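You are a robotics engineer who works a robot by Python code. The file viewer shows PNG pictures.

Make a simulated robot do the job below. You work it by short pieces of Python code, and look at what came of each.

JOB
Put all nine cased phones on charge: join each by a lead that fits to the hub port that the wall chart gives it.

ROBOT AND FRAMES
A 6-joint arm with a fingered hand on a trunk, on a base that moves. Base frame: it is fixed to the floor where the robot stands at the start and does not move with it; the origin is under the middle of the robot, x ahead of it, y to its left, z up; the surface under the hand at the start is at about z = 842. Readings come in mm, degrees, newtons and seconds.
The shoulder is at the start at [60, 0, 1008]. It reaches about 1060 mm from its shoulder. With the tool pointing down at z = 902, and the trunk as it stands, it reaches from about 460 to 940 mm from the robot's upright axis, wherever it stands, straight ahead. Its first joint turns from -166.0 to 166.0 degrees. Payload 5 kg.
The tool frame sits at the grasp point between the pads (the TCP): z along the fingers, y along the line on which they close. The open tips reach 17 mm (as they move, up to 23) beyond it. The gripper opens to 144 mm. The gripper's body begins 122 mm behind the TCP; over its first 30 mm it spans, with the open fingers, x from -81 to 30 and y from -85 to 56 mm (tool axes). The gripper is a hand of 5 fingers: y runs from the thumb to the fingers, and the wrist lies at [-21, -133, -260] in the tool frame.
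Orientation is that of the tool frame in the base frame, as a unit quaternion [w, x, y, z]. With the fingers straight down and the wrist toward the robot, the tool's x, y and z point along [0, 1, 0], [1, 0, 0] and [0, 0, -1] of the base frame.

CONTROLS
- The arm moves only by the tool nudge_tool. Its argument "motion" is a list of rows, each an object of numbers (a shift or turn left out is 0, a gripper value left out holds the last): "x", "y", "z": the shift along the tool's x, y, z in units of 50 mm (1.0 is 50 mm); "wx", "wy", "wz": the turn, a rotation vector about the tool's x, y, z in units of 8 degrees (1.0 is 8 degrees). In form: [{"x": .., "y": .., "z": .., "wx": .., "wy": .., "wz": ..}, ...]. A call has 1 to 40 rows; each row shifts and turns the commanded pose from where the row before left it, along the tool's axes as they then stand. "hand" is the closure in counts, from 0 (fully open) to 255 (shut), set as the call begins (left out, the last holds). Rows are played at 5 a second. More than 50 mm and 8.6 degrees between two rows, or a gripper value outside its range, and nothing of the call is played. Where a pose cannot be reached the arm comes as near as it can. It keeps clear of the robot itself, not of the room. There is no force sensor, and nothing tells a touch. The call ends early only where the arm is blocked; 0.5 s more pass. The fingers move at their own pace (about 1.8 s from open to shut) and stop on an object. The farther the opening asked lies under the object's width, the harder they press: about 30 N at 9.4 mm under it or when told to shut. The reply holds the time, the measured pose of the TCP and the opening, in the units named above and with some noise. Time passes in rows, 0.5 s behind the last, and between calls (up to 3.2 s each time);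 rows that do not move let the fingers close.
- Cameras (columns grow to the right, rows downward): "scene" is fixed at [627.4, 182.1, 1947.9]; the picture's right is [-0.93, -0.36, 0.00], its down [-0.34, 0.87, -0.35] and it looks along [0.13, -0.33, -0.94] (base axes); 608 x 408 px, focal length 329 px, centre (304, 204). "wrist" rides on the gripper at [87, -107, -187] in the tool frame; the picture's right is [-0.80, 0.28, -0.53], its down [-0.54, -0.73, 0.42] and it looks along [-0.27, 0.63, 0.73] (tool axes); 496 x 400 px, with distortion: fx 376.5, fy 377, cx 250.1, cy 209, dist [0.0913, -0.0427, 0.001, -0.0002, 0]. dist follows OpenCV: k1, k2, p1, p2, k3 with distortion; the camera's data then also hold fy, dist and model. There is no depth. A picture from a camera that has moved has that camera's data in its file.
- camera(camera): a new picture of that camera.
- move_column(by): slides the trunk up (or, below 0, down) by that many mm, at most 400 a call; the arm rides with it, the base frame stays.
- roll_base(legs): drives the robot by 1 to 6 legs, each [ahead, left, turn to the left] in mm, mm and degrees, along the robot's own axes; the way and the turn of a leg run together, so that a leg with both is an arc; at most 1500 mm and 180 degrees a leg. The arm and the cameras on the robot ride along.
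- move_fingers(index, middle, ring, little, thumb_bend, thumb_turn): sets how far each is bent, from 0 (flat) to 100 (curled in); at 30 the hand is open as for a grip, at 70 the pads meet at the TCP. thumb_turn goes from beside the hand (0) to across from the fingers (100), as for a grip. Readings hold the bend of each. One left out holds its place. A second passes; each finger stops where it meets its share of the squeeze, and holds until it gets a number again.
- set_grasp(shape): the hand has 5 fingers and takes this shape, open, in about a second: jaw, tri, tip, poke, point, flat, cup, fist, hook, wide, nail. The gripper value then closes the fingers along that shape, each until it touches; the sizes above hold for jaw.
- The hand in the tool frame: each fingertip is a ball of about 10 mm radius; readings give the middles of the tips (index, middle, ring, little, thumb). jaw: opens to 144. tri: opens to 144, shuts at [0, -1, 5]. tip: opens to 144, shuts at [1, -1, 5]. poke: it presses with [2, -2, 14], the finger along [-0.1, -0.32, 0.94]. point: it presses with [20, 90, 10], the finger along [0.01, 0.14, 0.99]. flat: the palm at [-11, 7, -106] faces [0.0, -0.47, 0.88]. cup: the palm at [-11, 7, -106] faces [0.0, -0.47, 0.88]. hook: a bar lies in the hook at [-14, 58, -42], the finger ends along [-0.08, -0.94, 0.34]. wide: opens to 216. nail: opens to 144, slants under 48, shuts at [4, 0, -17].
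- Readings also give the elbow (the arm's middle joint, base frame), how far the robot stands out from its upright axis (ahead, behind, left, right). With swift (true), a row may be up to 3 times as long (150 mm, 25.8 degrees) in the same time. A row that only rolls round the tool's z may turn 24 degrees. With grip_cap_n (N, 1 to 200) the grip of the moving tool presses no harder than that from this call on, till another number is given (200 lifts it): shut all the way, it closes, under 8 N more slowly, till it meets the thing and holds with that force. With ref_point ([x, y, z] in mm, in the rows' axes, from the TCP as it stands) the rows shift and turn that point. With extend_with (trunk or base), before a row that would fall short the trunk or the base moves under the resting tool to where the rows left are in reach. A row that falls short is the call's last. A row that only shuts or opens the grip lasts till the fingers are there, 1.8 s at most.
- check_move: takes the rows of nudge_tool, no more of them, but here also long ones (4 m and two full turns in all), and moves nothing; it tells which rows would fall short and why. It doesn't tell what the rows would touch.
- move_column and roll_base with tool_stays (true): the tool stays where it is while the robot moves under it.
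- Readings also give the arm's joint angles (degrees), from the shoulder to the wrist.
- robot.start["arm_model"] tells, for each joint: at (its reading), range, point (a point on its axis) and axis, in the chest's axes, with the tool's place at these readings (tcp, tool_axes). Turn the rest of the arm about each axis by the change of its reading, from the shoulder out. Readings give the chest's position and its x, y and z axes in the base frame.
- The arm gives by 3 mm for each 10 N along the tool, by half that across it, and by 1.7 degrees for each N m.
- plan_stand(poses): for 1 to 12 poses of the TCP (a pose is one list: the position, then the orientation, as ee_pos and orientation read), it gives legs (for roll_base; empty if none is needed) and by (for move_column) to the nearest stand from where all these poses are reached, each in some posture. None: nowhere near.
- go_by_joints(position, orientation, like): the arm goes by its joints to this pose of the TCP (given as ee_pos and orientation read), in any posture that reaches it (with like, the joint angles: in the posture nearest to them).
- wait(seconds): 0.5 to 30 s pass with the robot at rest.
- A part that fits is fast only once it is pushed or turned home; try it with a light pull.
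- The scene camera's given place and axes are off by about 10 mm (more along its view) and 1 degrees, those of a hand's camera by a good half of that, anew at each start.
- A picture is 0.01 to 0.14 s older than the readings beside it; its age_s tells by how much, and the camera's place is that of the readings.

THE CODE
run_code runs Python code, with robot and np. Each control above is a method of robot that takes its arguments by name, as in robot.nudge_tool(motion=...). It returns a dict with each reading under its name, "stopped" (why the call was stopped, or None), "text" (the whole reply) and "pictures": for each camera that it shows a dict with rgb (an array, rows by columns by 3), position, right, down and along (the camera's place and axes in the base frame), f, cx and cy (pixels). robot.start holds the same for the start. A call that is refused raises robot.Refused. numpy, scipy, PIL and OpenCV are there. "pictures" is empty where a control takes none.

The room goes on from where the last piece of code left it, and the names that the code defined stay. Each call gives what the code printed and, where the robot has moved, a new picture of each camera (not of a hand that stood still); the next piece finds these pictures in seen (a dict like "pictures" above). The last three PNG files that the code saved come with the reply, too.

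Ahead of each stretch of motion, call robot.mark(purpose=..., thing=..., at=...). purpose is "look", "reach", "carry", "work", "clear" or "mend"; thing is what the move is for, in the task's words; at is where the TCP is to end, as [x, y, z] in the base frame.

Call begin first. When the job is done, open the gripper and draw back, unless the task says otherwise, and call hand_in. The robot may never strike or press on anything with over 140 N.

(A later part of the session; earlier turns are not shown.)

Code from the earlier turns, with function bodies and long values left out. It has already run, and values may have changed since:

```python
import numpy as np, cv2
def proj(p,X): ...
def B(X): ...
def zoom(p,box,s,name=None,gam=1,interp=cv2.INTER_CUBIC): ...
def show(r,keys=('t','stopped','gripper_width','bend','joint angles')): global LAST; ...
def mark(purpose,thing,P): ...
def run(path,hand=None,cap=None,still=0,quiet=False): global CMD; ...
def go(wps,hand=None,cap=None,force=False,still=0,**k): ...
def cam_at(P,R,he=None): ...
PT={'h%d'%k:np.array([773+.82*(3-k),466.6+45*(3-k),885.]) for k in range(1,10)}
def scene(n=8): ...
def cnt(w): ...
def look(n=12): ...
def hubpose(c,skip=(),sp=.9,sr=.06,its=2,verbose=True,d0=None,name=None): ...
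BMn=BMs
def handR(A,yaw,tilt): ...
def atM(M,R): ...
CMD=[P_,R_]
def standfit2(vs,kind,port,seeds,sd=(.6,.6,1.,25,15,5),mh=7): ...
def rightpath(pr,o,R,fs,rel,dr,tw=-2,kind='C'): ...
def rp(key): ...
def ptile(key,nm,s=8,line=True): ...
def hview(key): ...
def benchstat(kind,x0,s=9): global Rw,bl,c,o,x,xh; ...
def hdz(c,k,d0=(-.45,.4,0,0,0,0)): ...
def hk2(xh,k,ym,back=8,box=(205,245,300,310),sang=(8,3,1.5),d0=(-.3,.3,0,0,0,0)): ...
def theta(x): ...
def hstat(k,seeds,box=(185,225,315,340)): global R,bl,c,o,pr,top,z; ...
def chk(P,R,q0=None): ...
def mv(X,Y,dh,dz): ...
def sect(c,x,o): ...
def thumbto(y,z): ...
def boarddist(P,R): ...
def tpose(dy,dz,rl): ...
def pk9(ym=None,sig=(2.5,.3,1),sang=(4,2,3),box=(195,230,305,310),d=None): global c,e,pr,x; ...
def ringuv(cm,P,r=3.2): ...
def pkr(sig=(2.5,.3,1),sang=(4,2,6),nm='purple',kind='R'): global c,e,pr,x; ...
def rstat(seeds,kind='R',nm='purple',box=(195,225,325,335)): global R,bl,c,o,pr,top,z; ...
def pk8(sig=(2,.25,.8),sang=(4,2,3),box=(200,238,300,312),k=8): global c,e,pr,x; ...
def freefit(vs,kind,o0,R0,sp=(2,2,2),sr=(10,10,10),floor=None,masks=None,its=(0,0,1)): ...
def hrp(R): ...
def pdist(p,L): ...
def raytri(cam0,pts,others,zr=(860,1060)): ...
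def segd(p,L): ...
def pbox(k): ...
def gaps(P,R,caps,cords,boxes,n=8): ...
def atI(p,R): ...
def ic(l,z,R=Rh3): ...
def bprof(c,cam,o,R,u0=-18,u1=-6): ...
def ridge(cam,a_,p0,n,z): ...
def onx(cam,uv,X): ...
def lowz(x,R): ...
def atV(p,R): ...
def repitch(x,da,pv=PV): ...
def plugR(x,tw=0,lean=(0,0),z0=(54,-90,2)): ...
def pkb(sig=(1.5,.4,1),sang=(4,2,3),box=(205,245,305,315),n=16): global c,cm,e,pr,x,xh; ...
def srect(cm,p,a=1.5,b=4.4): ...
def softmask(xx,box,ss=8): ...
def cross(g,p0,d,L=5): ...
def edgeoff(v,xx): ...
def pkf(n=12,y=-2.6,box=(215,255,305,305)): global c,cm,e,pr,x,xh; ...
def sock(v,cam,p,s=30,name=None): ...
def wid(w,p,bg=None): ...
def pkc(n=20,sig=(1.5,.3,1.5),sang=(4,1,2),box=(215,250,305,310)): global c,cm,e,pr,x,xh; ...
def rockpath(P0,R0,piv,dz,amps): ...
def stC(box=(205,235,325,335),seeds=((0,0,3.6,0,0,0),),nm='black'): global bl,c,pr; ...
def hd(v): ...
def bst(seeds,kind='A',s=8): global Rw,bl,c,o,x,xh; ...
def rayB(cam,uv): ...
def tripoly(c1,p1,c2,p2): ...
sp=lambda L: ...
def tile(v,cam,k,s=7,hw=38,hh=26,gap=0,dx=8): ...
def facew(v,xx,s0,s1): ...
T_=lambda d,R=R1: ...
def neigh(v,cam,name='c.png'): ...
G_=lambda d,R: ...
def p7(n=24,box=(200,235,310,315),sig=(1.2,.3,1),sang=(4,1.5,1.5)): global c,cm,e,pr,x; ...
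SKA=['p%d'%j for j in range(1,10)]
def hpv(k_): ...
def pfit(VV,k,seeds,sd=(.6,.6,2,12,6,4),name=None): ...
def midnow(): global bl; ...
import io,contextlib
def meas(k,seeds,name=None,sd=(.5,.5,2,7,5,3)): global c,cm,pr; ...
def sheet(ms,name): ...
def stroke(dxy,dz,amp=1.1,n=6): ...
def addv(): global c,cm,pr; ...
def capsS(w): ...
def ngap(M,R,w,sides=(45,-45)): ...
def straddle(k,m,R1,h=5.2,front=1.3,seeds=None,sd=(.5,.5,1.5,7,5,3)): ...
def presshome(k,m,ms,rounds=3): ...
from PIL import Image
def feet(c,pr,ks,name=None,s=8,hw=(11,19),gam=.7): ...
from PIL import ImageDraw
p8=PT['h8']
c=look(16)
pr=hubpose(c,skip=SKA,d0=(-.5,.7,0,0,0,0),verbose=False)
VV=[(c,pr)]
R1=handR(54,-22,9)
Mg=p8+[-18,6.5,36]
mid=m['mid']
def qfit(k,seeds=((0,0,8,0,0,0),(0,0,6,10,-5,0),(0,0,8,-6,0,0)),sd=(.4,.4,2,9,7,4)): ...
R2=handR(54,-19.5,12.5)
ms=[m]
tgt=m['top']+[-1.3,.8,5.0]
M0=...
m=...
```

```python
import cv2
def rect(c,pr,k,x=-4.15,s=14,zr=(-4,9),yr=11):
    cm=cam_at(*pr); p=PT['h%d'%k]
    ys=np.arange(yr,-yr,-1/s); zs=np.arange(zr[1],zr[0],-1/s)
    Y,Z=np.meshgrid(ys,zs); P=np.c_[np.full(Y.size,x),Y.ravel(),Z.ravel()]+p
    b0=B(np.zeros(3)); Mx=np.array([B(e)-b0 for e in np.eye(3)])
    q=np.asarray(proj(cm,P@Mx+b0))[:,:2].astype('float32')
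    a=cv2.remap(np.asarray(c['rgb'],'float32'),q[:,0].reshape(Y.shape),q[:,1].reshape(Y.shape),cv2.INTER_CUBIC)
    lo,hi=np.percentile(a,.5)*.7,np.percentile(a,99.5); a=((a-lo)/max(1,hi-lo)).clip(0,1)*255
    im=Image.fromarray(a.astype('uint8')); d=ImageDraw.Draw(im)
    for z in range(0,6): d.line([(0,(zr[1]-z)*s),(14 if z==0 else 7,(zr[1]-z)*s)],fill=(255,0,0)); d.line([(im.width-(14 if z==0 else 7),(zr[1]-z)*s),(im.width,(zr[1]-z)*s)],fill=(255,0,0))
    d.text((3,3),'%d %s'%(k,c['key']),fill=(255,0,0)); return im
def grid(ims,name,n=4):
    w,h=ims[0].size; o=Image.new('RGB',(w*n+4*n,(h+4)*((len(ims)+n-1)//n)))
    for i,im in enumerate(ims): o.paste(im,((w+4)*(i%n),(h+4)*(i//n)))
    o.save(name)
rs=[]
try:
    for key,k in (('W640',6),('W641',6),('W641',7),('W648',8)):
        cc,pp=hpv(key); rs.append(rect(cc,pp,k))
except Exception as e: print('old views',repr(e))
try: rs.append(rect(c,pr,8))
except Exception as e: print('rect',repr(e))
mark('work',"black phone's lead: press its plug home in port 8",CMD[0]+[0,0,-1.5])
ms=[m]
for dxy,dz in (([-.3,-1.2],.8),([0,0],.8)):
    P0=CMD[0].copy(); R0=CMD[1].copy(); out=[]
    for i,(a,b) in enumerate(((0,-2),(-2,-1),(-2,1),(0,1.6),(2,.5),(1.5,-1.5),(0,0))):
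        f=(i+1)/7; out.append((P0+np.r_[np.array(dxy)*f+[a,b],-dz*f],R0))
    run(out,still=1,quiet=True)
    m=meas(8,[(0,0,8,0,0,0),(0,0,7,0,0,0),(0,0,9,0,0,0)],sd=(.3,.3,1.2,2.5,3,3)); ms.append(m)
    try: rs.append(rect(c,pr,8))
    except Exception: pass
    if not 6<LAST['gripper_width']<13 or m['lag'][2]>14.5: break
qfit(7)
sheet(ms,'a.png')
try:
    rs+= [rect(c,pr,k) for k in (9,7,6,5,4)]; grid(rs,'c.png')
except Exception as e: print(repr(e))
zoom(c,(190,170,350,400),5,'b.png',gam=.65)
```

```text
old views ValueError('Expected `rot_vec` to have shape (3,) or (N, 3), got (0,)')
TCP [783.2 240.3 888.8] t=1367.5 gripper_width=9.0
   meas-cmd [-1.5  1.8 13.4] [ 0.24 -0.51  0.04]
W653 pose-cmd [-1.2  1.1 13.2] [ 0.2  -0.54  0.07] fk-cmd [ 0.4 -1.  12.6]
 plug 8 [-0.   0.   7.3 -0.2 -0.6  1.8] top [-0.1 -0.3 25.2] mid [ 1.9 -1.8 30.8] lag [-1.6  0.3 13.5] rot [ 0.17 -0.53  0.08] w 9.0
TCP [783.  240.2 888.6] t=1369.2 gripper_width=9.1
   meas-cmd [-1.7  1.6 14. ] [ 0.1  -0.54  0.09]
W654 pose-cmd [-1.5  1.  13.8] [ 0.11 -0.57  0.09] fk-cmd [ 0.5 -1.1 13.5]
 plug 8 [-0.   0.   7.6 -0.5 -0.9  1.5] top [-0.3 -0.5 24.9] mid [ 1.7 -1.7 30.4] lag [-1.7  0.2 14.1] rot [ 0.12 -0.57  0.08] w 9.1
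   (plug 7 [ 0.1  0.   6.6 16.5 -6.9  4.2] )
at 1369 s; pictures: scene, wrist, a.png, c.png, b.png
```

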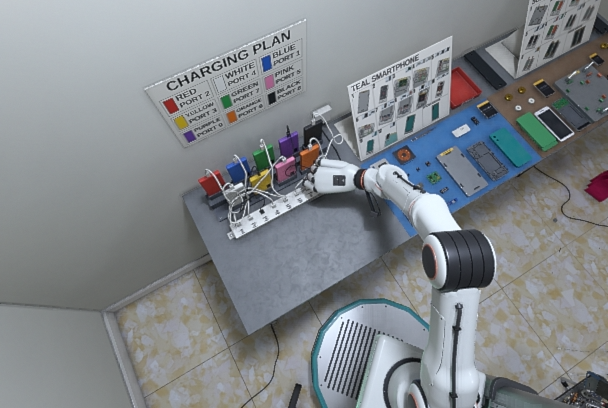

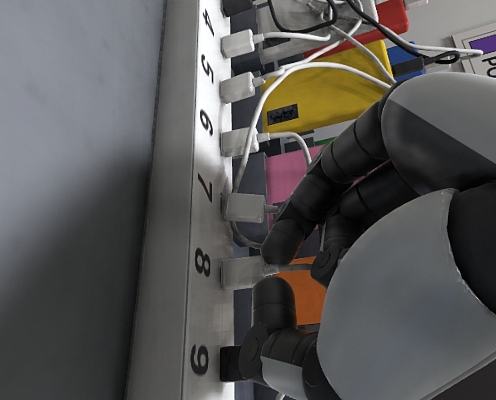

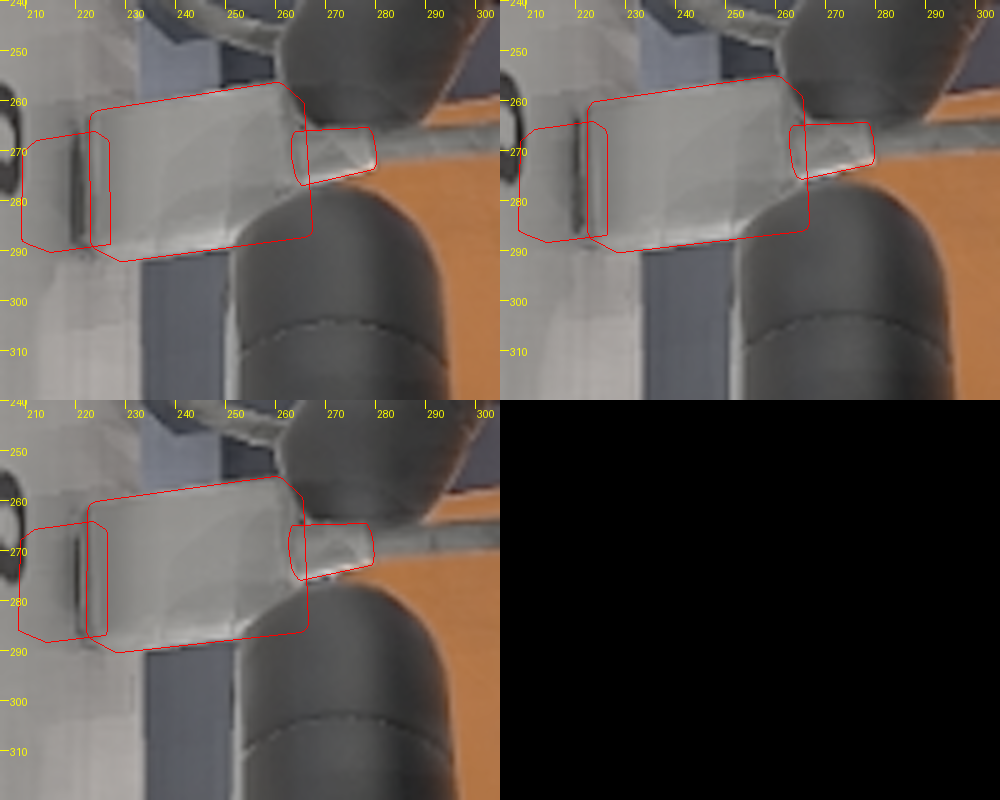

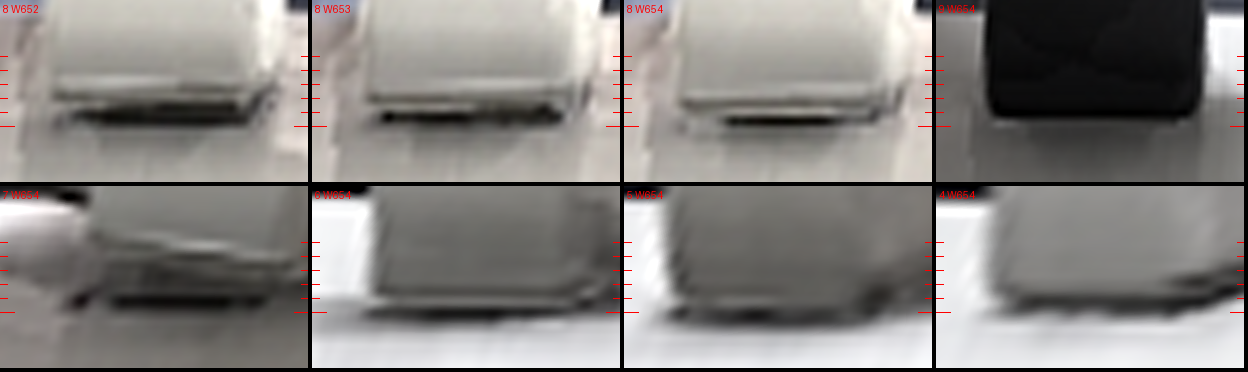

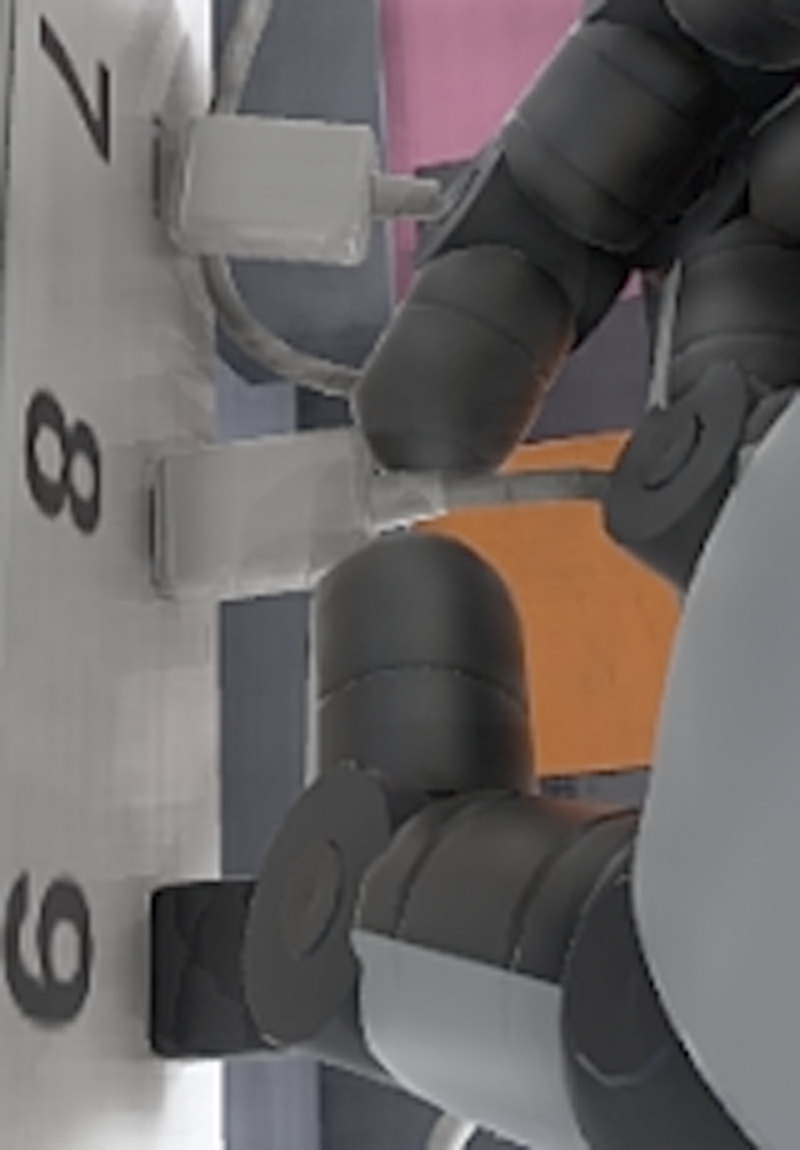

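```python
def rock(dxy,dz,a=1.):
    P0=CMD[0].copy(); R0=CMD[1].copy(); out=[]
    for i,ab in enumerate(((0,-2),(-2,-1),(-2,1),(0,1.6),(2,.5),(1.5,-1.5),(0,0))):
        f=(i+1)/7; out.append((P0+np.r_[np.array(dxy)*f+a*np.array(ab),-dz*f],R0))
    return run(out,still=1,quiet=True)
rs=[rect(c,pr,8)]; ms=[]; zs=[m['mid'][2]]
for it in range(3):
    dz=float(np.clip(15.8-m['lag'][2],.3,1.3))
    rock(np.clip(-m['top'][:2]*.7,-1,1),dz,a=1.15)
    m=meas(8,[(0,0,8,0,0,0),(0,0,7.3,0,0,0),(0,0,9,0,0,0)],sd=(.3,.3,1.2,2.5,3,3)); ms.append(m); rs.append(rect(c,pr,8)); zs.append(m['mid'][2])
    if not 6<LAST['gripper_width']<13 or m['lag'][2]>16.3 or m['z'][2]>8.8 or (it and zs[-3]-zs[-1]<.15): break
qfit(7)
sheet(ms,'a.png')
rs+= [rect(c,pr,k) for k in (9,7,6,5)]; grid(rs,'c.png')
zoom(c,(190,170,350,400),5,'b.png',gam=.65)
```

```text
TCP [783.1 240.  888.5] t=1370.9 gripper_width=9.2
   meas-cmd [-1.8  1.1 15.2] [ 0.1  -0.54  0.09]
W655 pose-cmd [-1.5  0.4 15. ] [ 0.11 -0.58  0.09] fk-cmd [ 0.7 -1.7 14.3]
 plug 8 [-0.   0.   7.8 -0.5 -1.3  1.2] top [-0.3 -0.7 24.7] mid [ 1.9 -1.8 30.3] lag [-1.8 -0.3 15.2] rot [ 0.12 -0.58  0.07] w 9.2
TCP [783.5 240.7 888.4] t=1372.6 gripper_width=9.2
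   meas-cmd [-1.6  1.3 15.7] [ 0.1  -0.54  0.09]
W656 pose-cmd [-1.3  0.6 15.5] [ 0.09 -0.57  0.09] fk-cmd [ 0.8 -1.3 14.7]
 plug 8 [-0.1  0.1  8.1 -0.4 -1.3  1.4] top [-0.3 -0.6 24.4] mid [ 1.6 -2.  30.7] lag [-1.7 -0.2 15.8] rot [ 0.08 -0.57  0.09] w 9.2
   (plug 7 [ -0.1   0.1   6.8   8.2 -10.5   3.6] )
at 1373 s; pictures: scene, wrist, a.png, c.png, b.png
```

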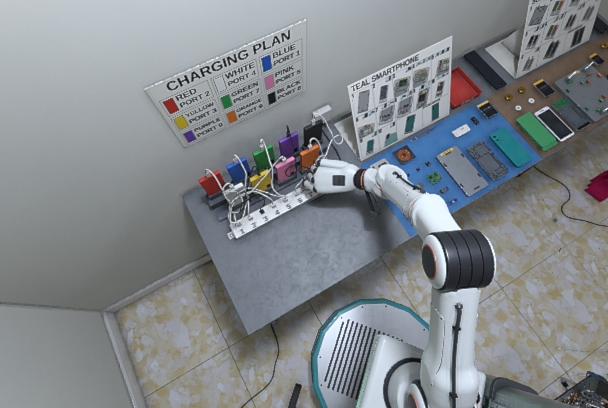

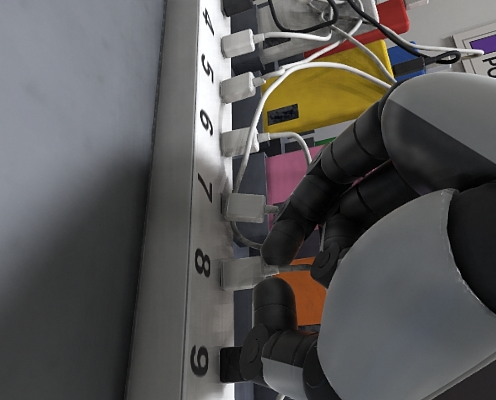

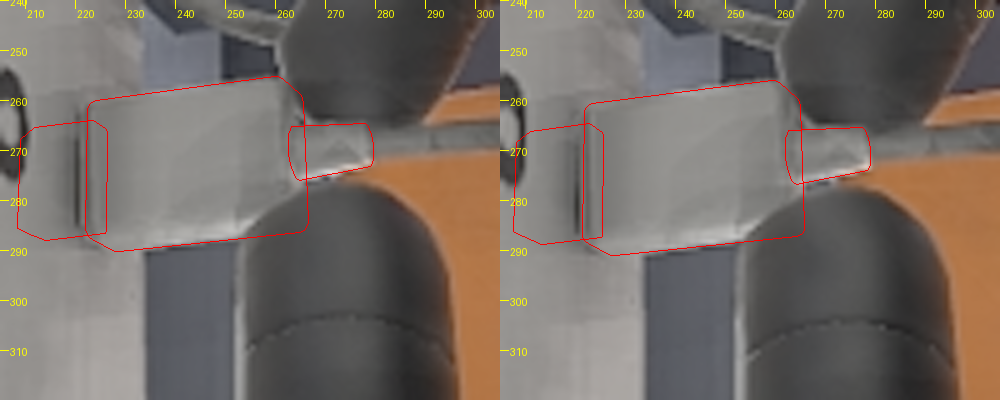

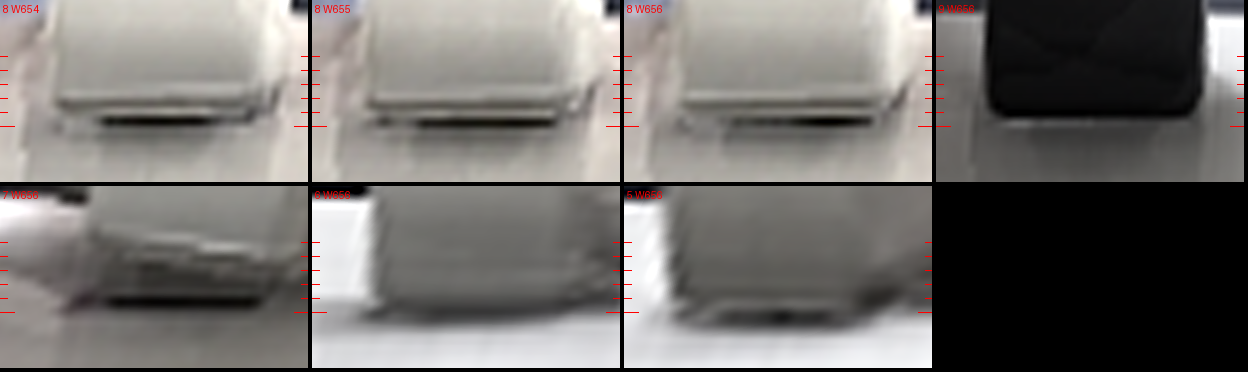

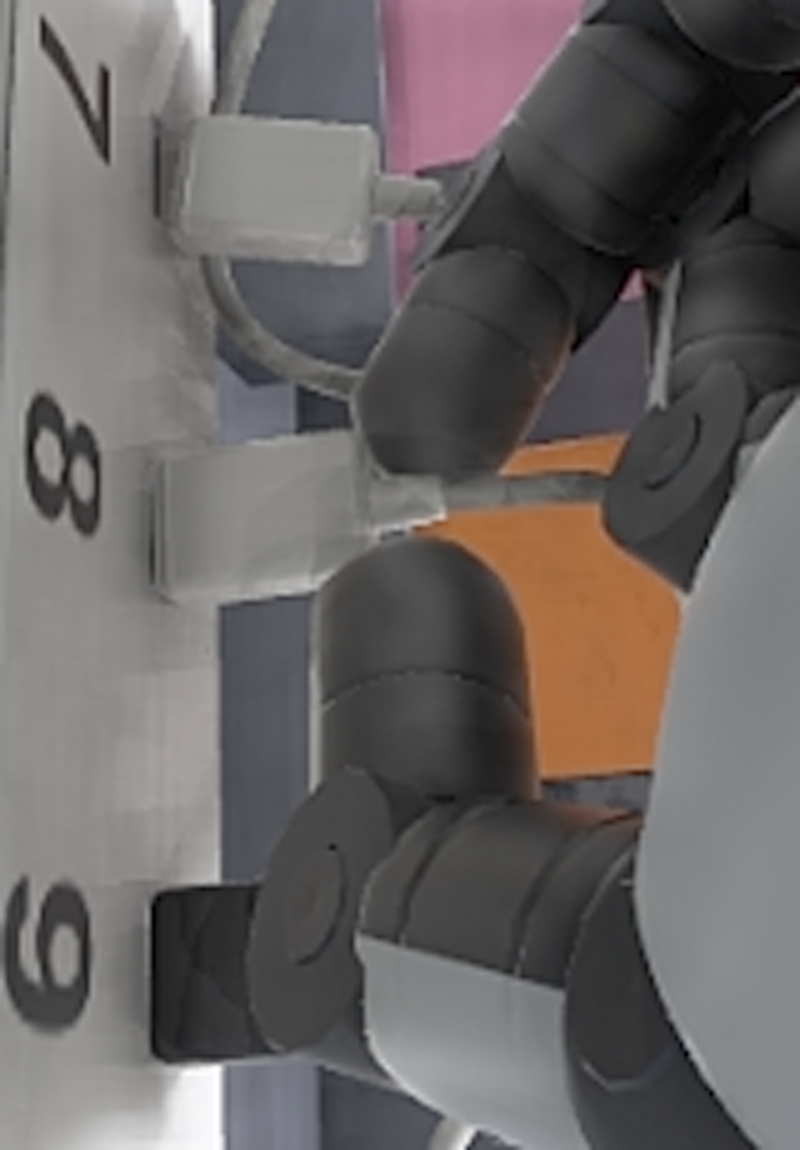

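```python
def release(thing,lagz):
    P0=CMD[0].copy(); R0=CMD[1].copy(); L=lagz
    mark('clear',thing,P0+[-1,.5,L+1])
    run([(P0+[-.3,.2,.25*L],R0),(P0+[-.7,.4,.5*L],R0),(P0+[-1,.5,L-4.3],R0)],cap=6,quiet=True)
    run([(P0+[-1.2,.6,L-1.8],R0),(P0+[-1.3,.6,L+.8],R0)],hand=cnt(15),still=2,quiet=True)
release("black phone's lead: let go of its plug in port 8",m['lag'][2])
p7=PT['h7']; R2=handR(54,-19.5,12.5)
M0=CMD[0]+CMD[1]@BMn
Mg=p7+[-23,8,40]
mark('reach',"green phone's lead: its plug in port 7",atM(Mg,R2)[0])
go([atM(M0+[-8,2.5,5],R2),atM(M0+[-24,9,11],R2),atM(p7+[-34,-8,43],R2),atM(Mg,R2)],v=6,w=3,still=1,force=True)
m=meas(7,[(0,0,7,8,-5,0),(0,0,6,15,-6,3),(0,0,8,0,0,0),(0,0,6,0,-4,0)],sd=(.5,.5,2,10,6,4))
VV=[(c,pr)]
for k in (8,6,5): qfit(k)
grid([rect(c,pr,k) for k in (8,7,6,5,4,3)]+[m['im'].resize(rect(c,pr,7).size)],'c.png')
zoom(c,(190,130,350,400),5,'b.png',gam=.65)
s=scene(); zoom(s,(200,110,360,250),7,'a.png')
```

```text
TCP [782.3 239.7 890. ] t=1373.7 gripper_width=7.3
   meas-cmd [-1.8 -0.2  5.8] [ 0.15 -0.4  -0.1 ]
TCP [783.  240.8 891.5] t=1375.0 gripper_width=17.1
   meas-cmd [-0.8  0.8  2.2] [ 0.18 -0.16  0.07]
  sim: rows 16 err 0.0 jump 1 margin 39 q5 56..59 clear 30 ('curl2', 'front') q [ 61.  38.   0. 107. -69. -56.  14.]
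TCP [758.7 297.  901.9] t=1378.8 stopped=None gripper_width=16.0 bend=[73.0, 93.0, 95.0, 96.0, 51.0, 100.0] joint angles=[60.8, 37.5, 0.0, 107.6, -68.4, -56.1, 14.4]
   meas-cmd [-1.6  1.3  2.3] [ 0.09 -0.05 -0.06]
W657 pose-cmd [-0.9  0.3  2.1] [ 0.1  -0.01 -0.05] fk-cmd [-1.  -0.3  2.8]
 plug 7 [-0.1  0.2  5.8 -2.4 -2.5  1. ] top [-1.5 -1.2 26.6] mid [-24.1   9.4  42.4] lag [-1.7  0.8  1.9] rot [ 0.19 -0.01 -0.08] w 16.0
   (plug 8 [ 0.   0.   8.  -0.2  1.1  0.1] )
   (plug 6 [-0.  -0.   8.3 -0.1 -2.   2.5] )
   (plug 5 [ 0.  -0.   7.8 -2.2  7.1  0.9] )
at 1379 s; pictures: scene, wrist, c.png, b.png, a.png
```

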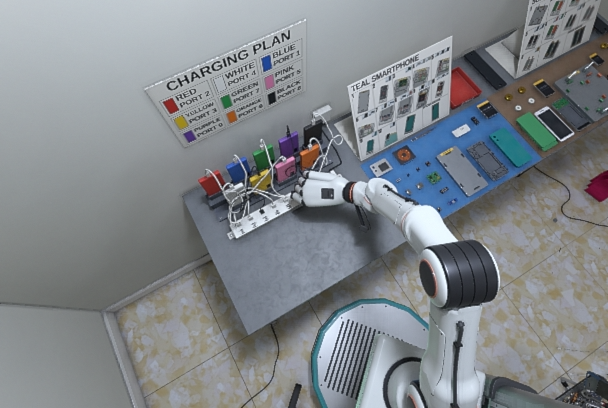

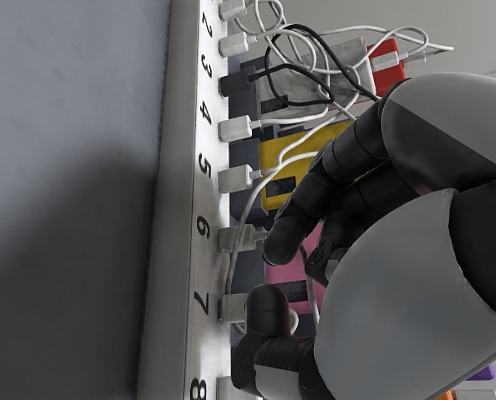

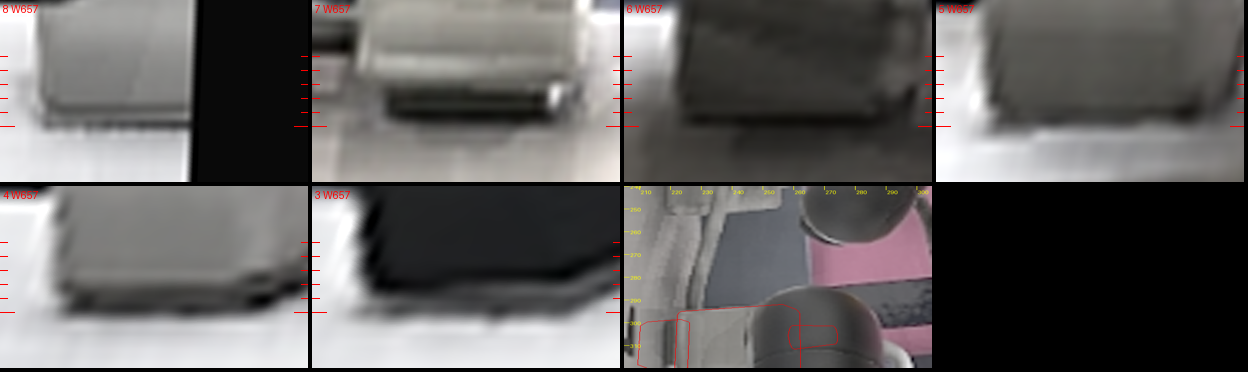

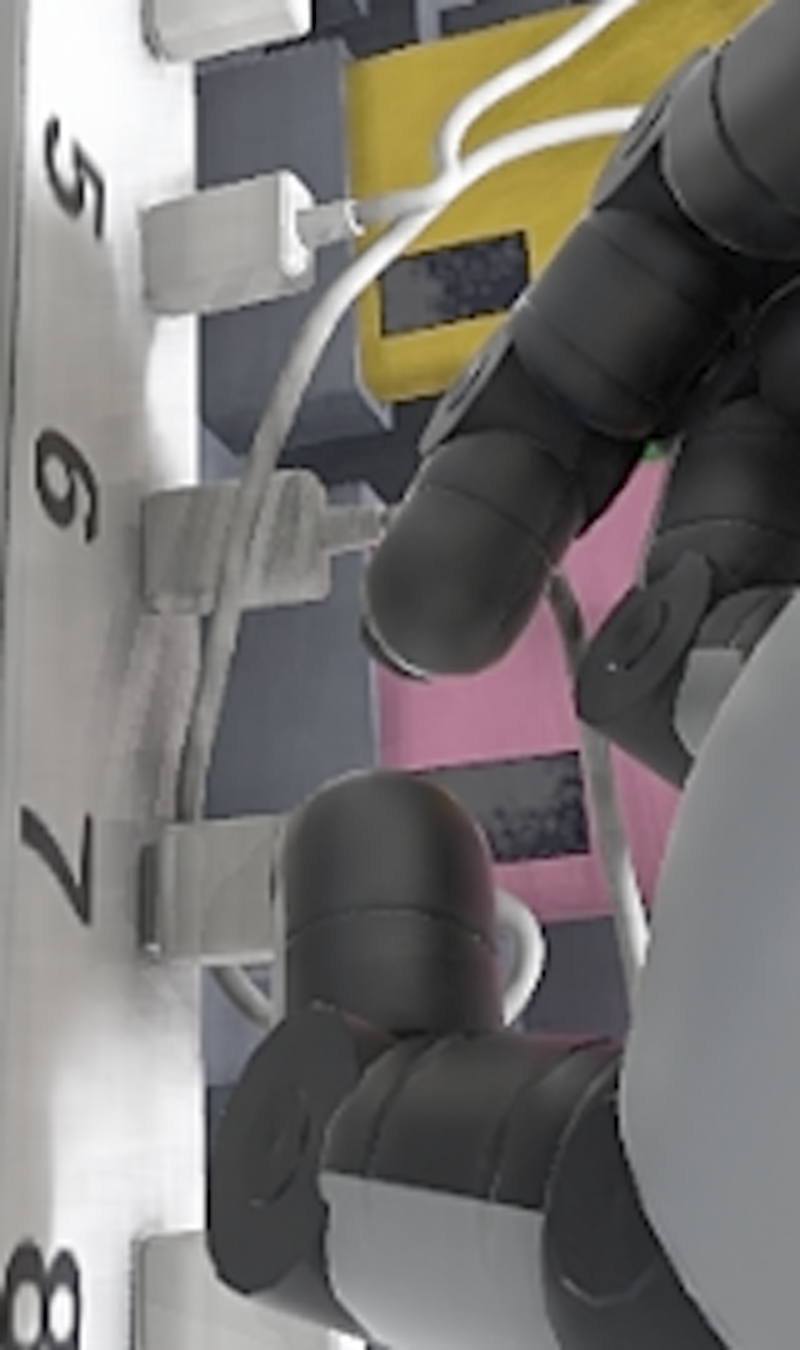

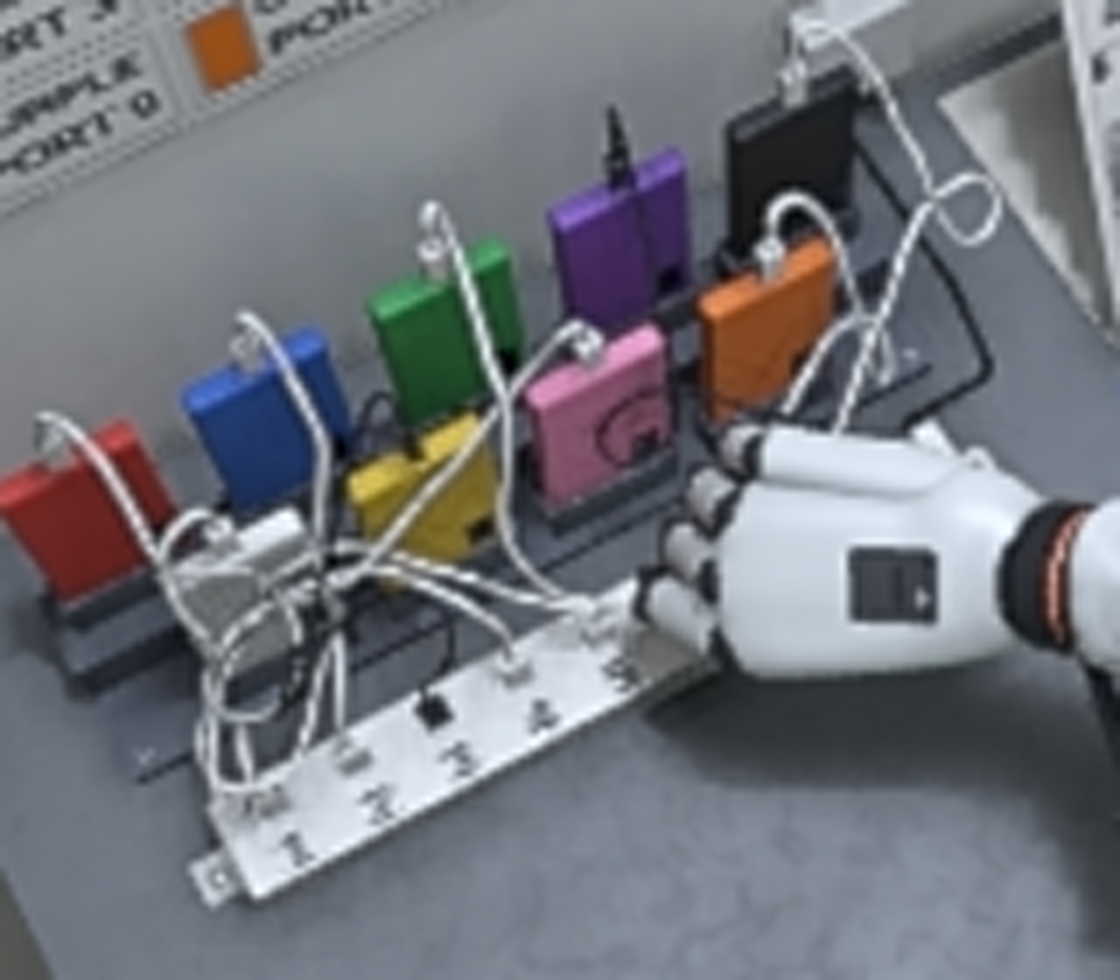

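```python
def come(k,m,R,thing,hz=6.0):
    p=PT['h%d'%k]; M0=CMD[0]+CMD[1]@BMn; mid=m['mid']; top=m['top']
    mark('reach',thing,atM(p+top+[-.5,-.4,hz],R)[0])
    go([atM(M0+top+[-10,3.3,hz+5]-mid,R),atM(M0+top+[-1.5,0,hz+2]-mid,R)],v=4,w=3,still=1,force=True)
    sd=(.4,.4,1.2,5,4,3); z=m['z']
    m=meas(k,[tuple(z),(0,0,z[2],z[3]+6,z[4],0)],sd=sd); ms=[m]
    for it in range(2):
        d=m['top']+[-.5,-.4,hz]-m['mid']
        if np.abs(d).max()<1.2: break
        M0=CMD[0]+CMD[1]@BMn; go([atM(M0+np.clip(d,-5,5),R)],v=3,w=2,still=1,force=True)
        m=meas(k,[tuple(m['z'])],sd=sd); ms.append(m)
    return m,ms
def press(k,m,ms,thing,n=4,lmax=15.3):
    p=PT['h%d'%k]; rs=[]
    mark('work',thing,CMD[0]+[0,0,-2])
    run([],hand=255,cap=13,still=3,quiet=True)
    m=meas(k,[tuple(m['z'])],sd=(.4,.4,1.2,5,4,3)); ms.append(m); rs.append(rect(c,pr,k))
    if not 4<LAST['gripper_width']<13.5: print('bad pinch'); return m,rs
    d=np.clip(-m['top'][:2],-4,4); P0=CMD[0].copy(); dz0=float(np.clip(9-m['lag'][2],3,7))
    run([(P0+np.r_[d*f,-dz0*g],CMD[1]) for f,g in((.35,.12),(.7,.33),(1,.62),(1,1))],still=1,quiet=True)
    S=lambda:meas(k,[(0,0,8,0,0,0),(0,0,7,0,0,0),(0,0,6,0,0,0)],sd=(.3,.3,1.2,3,3,3))
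    m=S(); ms.append(m); rs.append(rect(c,pr,k)); zs=[m['mid'][2]]
    for it in range(n):
        if not 4<LAST['gripper_width']<13.5 or m['lag'][2]>lmax or m['mid'][2]<27: break
        if m['z'][2]>7.9 and m['lag'][2]>12.5 and len(zs)>1 and zs[-2]-zs[-1]<.25: break
        rock(np.clip(-m['top'][:2]*.7,-1.5,1.5),float(np.clip(lmax-m['lag'][2],.5,3.8)),a=1.)
        m=S(); ms.append(m); rs.append(rect(c,pr,k)); zs.append(m['mid'][2])
    return m,rs
R3=handR(54,-19.5,15); print('gap',ngap(np.array([0.,-1.5,31.5]),R3,10),ngap(np.array([-2.,-1.5,32.5]),R3,16))
m,ms=come(7,m,R3,"green phone's lead: its plug in port 7"); z6=qfit(6); rs=[]
d=m['top']+[-.5,-.4,6]-m['mid']
if np.abs(d).max()<2.2 and m['z'][2]>4:
    m,rs=press(7,m,ms,"green phone's lead: press its plug home in port 7"); z6=qfit(6)
sheet(ms[-6:],'a.png')
grid(rs+[rect(c,pr,k) for k in (8,6,5,4)],'c.png')
zoom(c,(190,130,350,400),5,'b.png',gam=.65)
```

```text
gap [np.float64(8.4), np.float64(2.0)] [np.float64(8.2), np.float64(3.5)]
  sim: rows 9 err 0.0 jump 1 margin 40 q5 56..59 clear 32 ('curl2', 'front') q [ 62.  42.   0. 102. -68. -59.  17.]
TCP [781.2 284.3 894. ] t=1381.1 stopped=None gripper_width=16.0 bend=[73.0, 93.0, 95.0, 96.0, 51.0, 100.0] joint angles=[61.8, 41.9, 0.0, 102.1, -68.3, -58.9, 17.0]
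   meas-cmd [-0.3 -1.3  1.9] [-0.24  0.06  0.01]
W658 pose-cmd [-0.3 -0.7  2.4] [-0.18  0.01  0.03] fk-cmd [-0.1 -1.2  3.2]
 plug 7 [-0.1  0.1  6.3  0.4 -2.5  1.5] top [ 0.1 -1.3 26.2] mid [-2.4 -1.5 35.2] lag [-1.1 -0.   2.5] rot [-0.12  0.01  0.04] w 16.0
  sim: rows 3 err 0.0 jump 1 margin 45 q5 59..59 clear 30 ('curl2', 'front') q [ 62.  43.   0. 101. -68. -59.  17.]
TCP [783.3 284.9 890.7] t=1382.0 stopped=None gripper_width=16.0 bend=[73.0, 93.0, 95.0, 96.0, 51.0, 100.0] joint angles=[61.7, 42.4, 0.0, 101.7, -68.1, -58.9, 16.8]
   meas-cmd [-0.3 -0.5  1.6] [-0.12 -0.03  0.06]
W659 pose-cmd [-0.7 -1.3  2.2] [-0.1  -0.05 -0.02] fk-cmd [-0.2 -0.5  3.7]
 plug 7 [-0.1  0.1  5.1 -0.3 -2.7  1. ] top [-0.3 -1.4 27.4] mid [-0.4 -0.9 32.3] lag [-1.2  0.7  2.6] rot [-0.09 -0.05 -0.01] w 16.0
   (plug 6 [-0.   0.1  8.3  6.  -2.2 -2.2] )
TCP [783.4 284.6 890.7] t=1383.6 gripper_width=8.3
   meas-cmd [-0.2 -0.8  1.6] [-0.09 -0.01 -0.03]
W660 pose-cmd [-0.6 -1.6  2.2] [-0.1  -0.02 -0.09] fk-cmd [-0.4 -0.8  3.3]
 plug 7 [-0.   0.1  5.  -3.6 -1.6  1.8] top [-2.  -0.8 27.4] mid [-1.  -2.2 31.4] lag [-1.2  0.4  2.6] rot [-0.12 -0.02 -0.06] w 8.3
TCP [783.9 285.3 891.3] t=1384.7 gripper_width=8.5
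   meas-cmd [-1.8 -0.9  8.6] [-0.3  -0.04 -0.11]
W661 pose-cmd [-1.3 -1.2  8.2] [-0.25 -0.05 -0.09] fk-cmd [-0.4 -0.6  8.3]
 plug 7 [-0.   0.1  5.6  0.7  0.4  1.3] top [ 0.4  0.3 26.9] mid [-0.3 -1.8 31.1] lag [-2.2 -0.1  8.1] rot [-0.22 -0.05 -0.08] w 8.5
TCP [783.6 286.  888.2] t=1386.5 gripper_width=8.4
   meas-cmd [-1.8  0.   9.3] [-0.19 -0.03 -0.07]
W662 pose-cmd [-1.7 -0.5  9.2] [-0.15  0.01 -0.09] fk-cmd [ 0.6 -0.4 11.3]
 plug 7 [-0.   0.1  6.8 -0.3  1.6  1.8] top [-0.2  1.  25.7] mid [ 1.7 -0.4 30.7] lag [-1.7  0.6 10.3] rot [-0.13  0.01 -0.08] w 8.4
TCP [785.1 285.4 887.6] t=1388.2 gripper_width=8.9
   meas-cmd [-0.4  0.1 12.5] [-0.27 -0.18 -0.16]
W663 pose-cmd [-0.6 -0.2 13.1] [-0.23 -0.13 -0.09] fk-cmd [ 1.3 -0.  12.6]
 plug 7 [-0.   0.1  7.6 -0.4 -0.2  1.6] top [-0.2 -0.  24.9] mid [ 2.7 -1.  30.1] lag [-0.8  0.4 13. ] rot [-0.16 -0.13 -0.1 ] w 8.9
TCP [785.  285.2 887.4] t=1389.9 gripper_width=9.3
   meas-cmd [-0.6 -0.1 14.6] [-0.27 -0.18 -0.16]
W664 pose-cmd [-0.9 -0.4 15.1] [-0.27 -0.13 -0.1 ] fk-cmd [ 1.2 -0.4 14.7]
 plug 7 [-0.   0.1  7.7 -0.6 -0.6  1.5] top [-0.3 -0.2 24.8] mid [ 2.7 -1.2 29.9] lag [-1.1  0.2 15. ] rot [-0.23 -0.13 -0.1 ] w 9.3
TCP [785.  285.1 887.1] t=1391.6 gripper_width=9.4
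   meas-cmd [-0.9 -0.4 14.8] [-0.33 -0.06 -0.02]
W665 pose-cmd [-1.1 -0.7 15.4] [-0.33 -0.08 -0.03] fk-cmd [ 0.9 -2.2 15. ]
 plug 7 [-0.   0.1  7.8 -0.7 -0.6  1.7] top [-0.4 -0.2 24.7] mid [ 3.3 -1.1 29.8] lag [-1.3 -0.1 15.2] rot [-0.28 -0.08 -0.04] w 9.4
   (plug 6 [-0.1  0.1  8.2  3.9 -2.1  0.5] )
at 1392 s; pictures: scene, wrist, a.png, c.png, b.png
```

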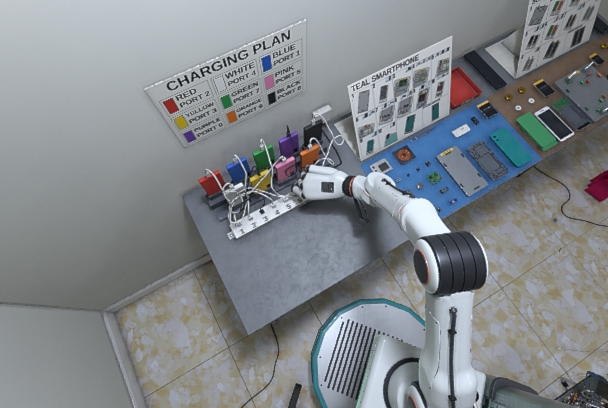

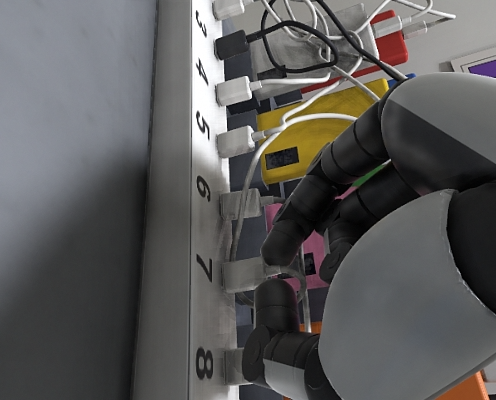

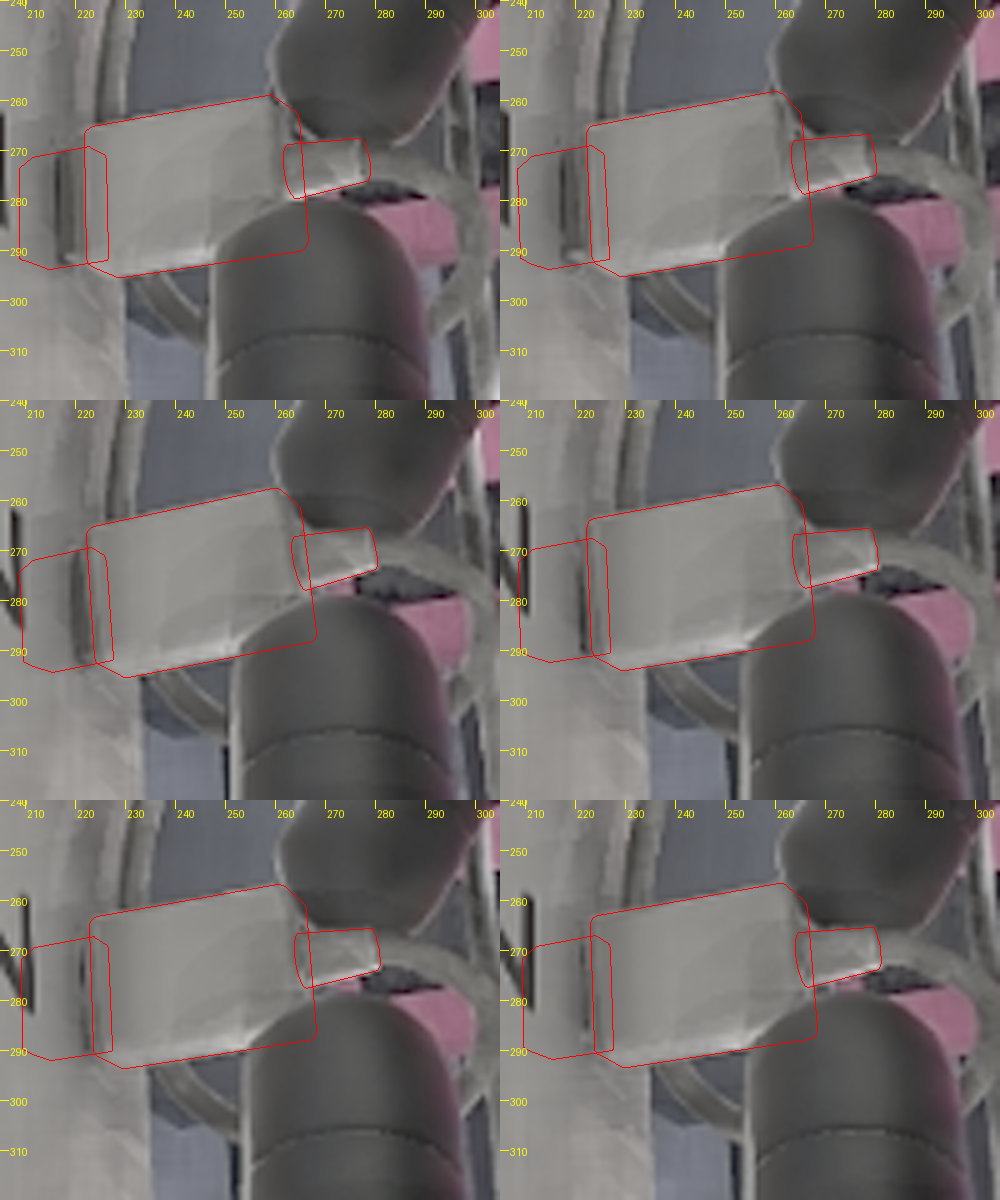

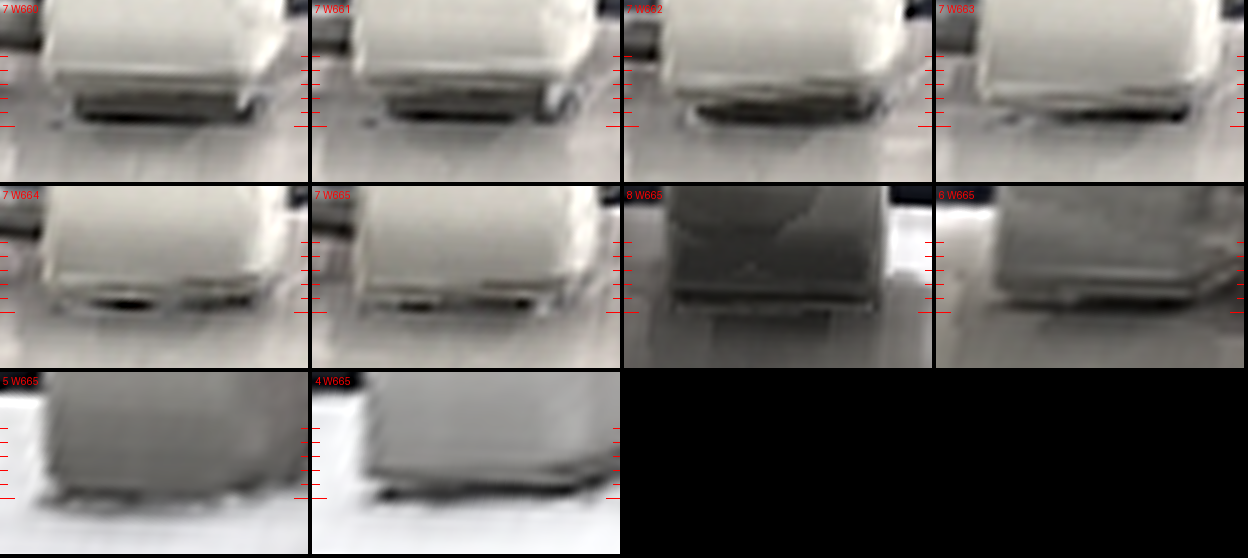

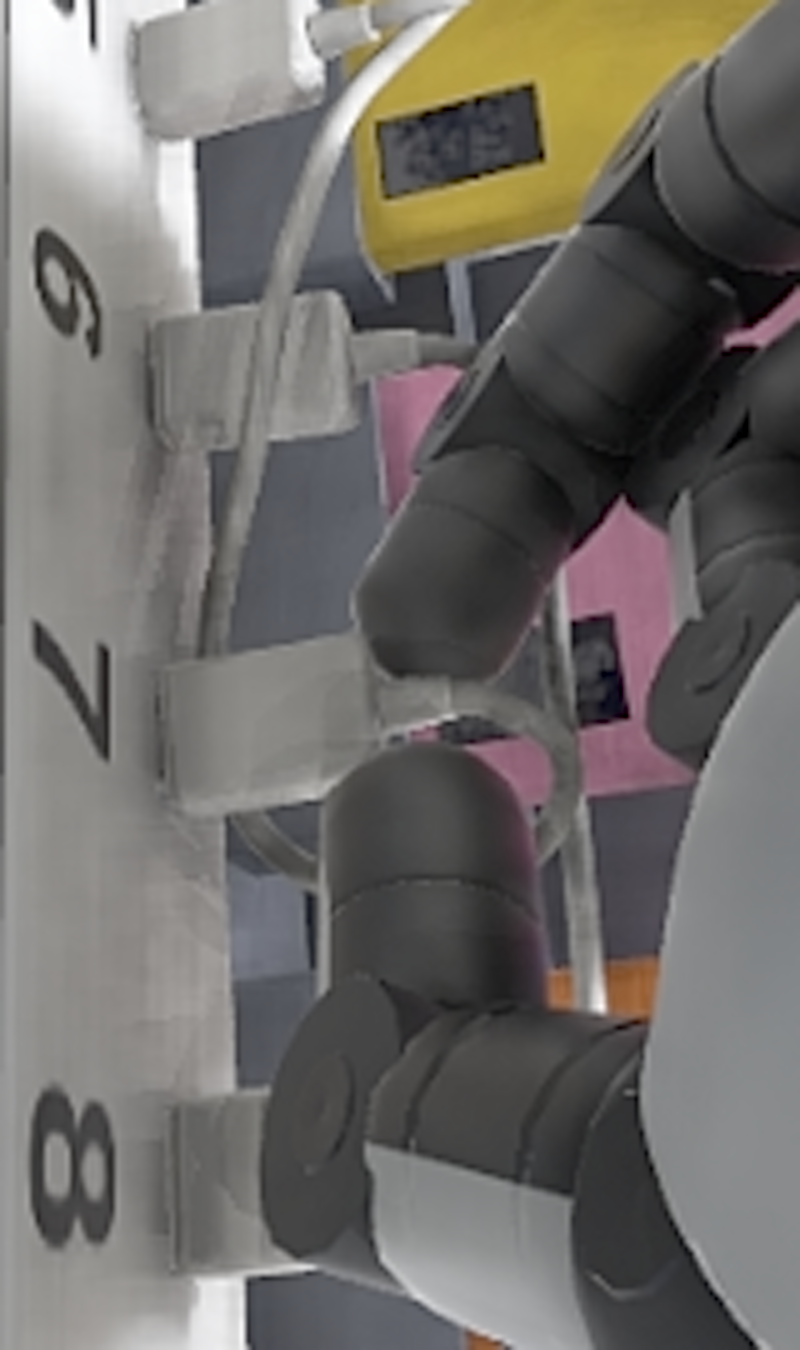

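```python
release("green phone's lead: let go of its plug in port 7",m['lag'][2])
M0=CMD[0]+CMD[1]@BMn
Mg=PT['h4']+[-52,10,50]
R4=handR(54,-19.5,15)
mark('clear',"green phone's lead: draw back from port 7",atM(M0+[-45,16,16],R4)[0])
go([atM(M0+[-8,2.5,4],R4),atM(M0+[-24,9,10],R4),atM(M0+[-45,16,16],R4)],v=7,w=3,force=True,still=1)
c=look(16); pr=hubpose(c,skip=SKA,d0=(-.5,.7,0,0,0,0),verbose=False)
for k in (8,7,6,5):
    try: qfit(k)
    except Exception as e: print(k,repr(e))
rs=[rect(c,pr,k) for k in (8,7,6,5)]
zoom(c,(170,60,370,400),4,'a.png',gam=.7)
mark('look',"plugs in hub ports 1 to 4",atM(Mg,R4)[0])
go([atM(PT['h5']+[-56,-5,50],R4),atM(Mg,R4)],v=15,w=3,still=1)
c=look(16); pr=hubpose(c,skip=SKA,d0=(-.5,.7,0,0,0,0),verbose=False)
for k in (5,4,3,2,1):
    try: qfit(k,seeds=((0,0,8,0,0,0),(0,0,7,5,0,0),(0,0,8,-5,0,0)))
    except Exception as e: print(k,repr(e))
rs+=[rect(c,pr,k) for k in (5,4,3,2,1)]
grid(rs,'c.png')
zoom(c,(170,60,370,400),4,'b.png',gam=.8)
print({k:np.round(v,1).tolist() for k,v in PT.items() if np.size(v)==3})
```

```text
TCP [784.6 284.7 888.7] t=1392.5 gripper_width=7.4
   meas-cmd [-0.3 -1.2  5.5] [-0.02  0.09  0.09]
TCP [783.1 285.9 892.3] t=1393.8 gripper_width=17.3
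   meas-cmd [-1.5 -0.2  4. ] [-0.16  0.21  0.1 ]
  sim: rows 10 err 0.0 jump 1 margin 36 q5 59..60 clear 31 ('curl2', 'front') q [ 62.  36.   0. 111. -65. -60.  13.]
TCP [738.6 301.2 908.1] t=1396.1 stopped=None gripper_width=15.9 bend=[73.0, 93.0, 95.0, 96.0, 52.0, 100.0] joint angles=[62.1, 35.7, 0.0, 111.5, -65.7, -59.8, 13.5]
   meas-cmd [-1.  -0.9  3.8] [ 0.18 -0.   -0.11]
W666 pose-cmd [-0.7 -0.9  3.6] [ 0.18  0.06 -0.13] fk-cmd [-0.6 -1.5  4. ]
   (plug 8 [ 0.  -0.   4.9  6.8 -3.  -0.2] )
   (plug 7 [-0.   0.   9.1 -1.8  0.3  0.5] )
   (plug 6 [ 0.  -0.1  7.9  0.3  0.5  2.3] )
   (plug 5 [-0.   0.1  9.   5.4  2.3  0.9] )
  sim: rows 11 err 0.0 jump 2 margin 28 q5 52..59 clear 66 ('knuckle', 'hub') q [ 47.  32.   0. 119. -50. -52.   4.]
TCP [732.5 434.  911.4] t=1398.7 stopped=None gripper_width=15.9 bend=[73.0, 93.0, 95.0, 96.0, 52.0, 100.0] joint angles=[46.8, 30.9, 0.0, 119.4, -50.2, -51.7, 4.0]
   meas-cmd [-1.2  0.7  1.6] [0.1  0.22 0.03]
W667 pose-cmd [-1.8  0.5  2.1] [ 0.12  0.18 -0.02] fk-cmd [-0.1 -1.   3.8]
   (plug 5 [ 0.  -0.   6.4  3.2 -1.5 -0.2] )
   (plug 4 [ 0.  -0.1  7.5 -1.1  0.8  1.4] )
   (plug 3 [ 0.1 -0.2 10.4  1.5  2.6  3.8] )
   (plug 2 [-0.   0.   8.1  5.1  2.7 -4.4] )
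   (plug 1 [-0.  -0.   7.3  6.2 -1.6 -0.1] )
{'h1': [774.4, 558.5, 870.6], 'h2': [773.6, 513.5, 870.6], 'h3': [772.8, 468.5, 870.6], 'h4': [772.1, 423.5, 870.6], 'h5': [771.3, 378.5, 870.6], 'h6': [770.5, 333.5, 870.6], 'h7': [769.8, 288.5, 870.6], 'h8': [769.0, 243.5, 870.6], 'h9': [768.3, 198.5, 870.6], 'L3A': [652.7, 394.2, 848.7], 'L3s': [690.2, 401.7, 847.7], 'L5s': [486.7, 432.6, 844.8], 'L6A': [582.2, 497.0, 847.5], 'L6s': [553.9, 510.2, 846.8], 'L7s': [651.9, 240.9, 846.7], 'L9A': [643.7, 304.1, 847.5], 'red': [909.2, 563.7, 1028.4], 'L1A': [495.1, 665.0, 847.3], 'L1boot': [514.9, 663.8, 844.8], 'corner': [449.6, 697.6, 840.0], 'L2A': [503.1, 561.6, 847.5], 'L2s': [505.1, 528.0, 846.8], 'blue': [907.6, 469.7, 1028.4], 'white': [850.5, 517.8, 992.6], 'yellow': [848.9, 423.8, 992.6], 'green': [906.0, 375.7, 1028.4], 'purple': [904.4, 281.8, 1028.4], 'black': [902.8, 187.8, 1028.4], 'pink': [847.3, 329.8, 992.6], 'orange': [845.7, 235.8, 992.6]}
at 1399 s; pictures: scene, wrist, a.png, c.png, b.png
```

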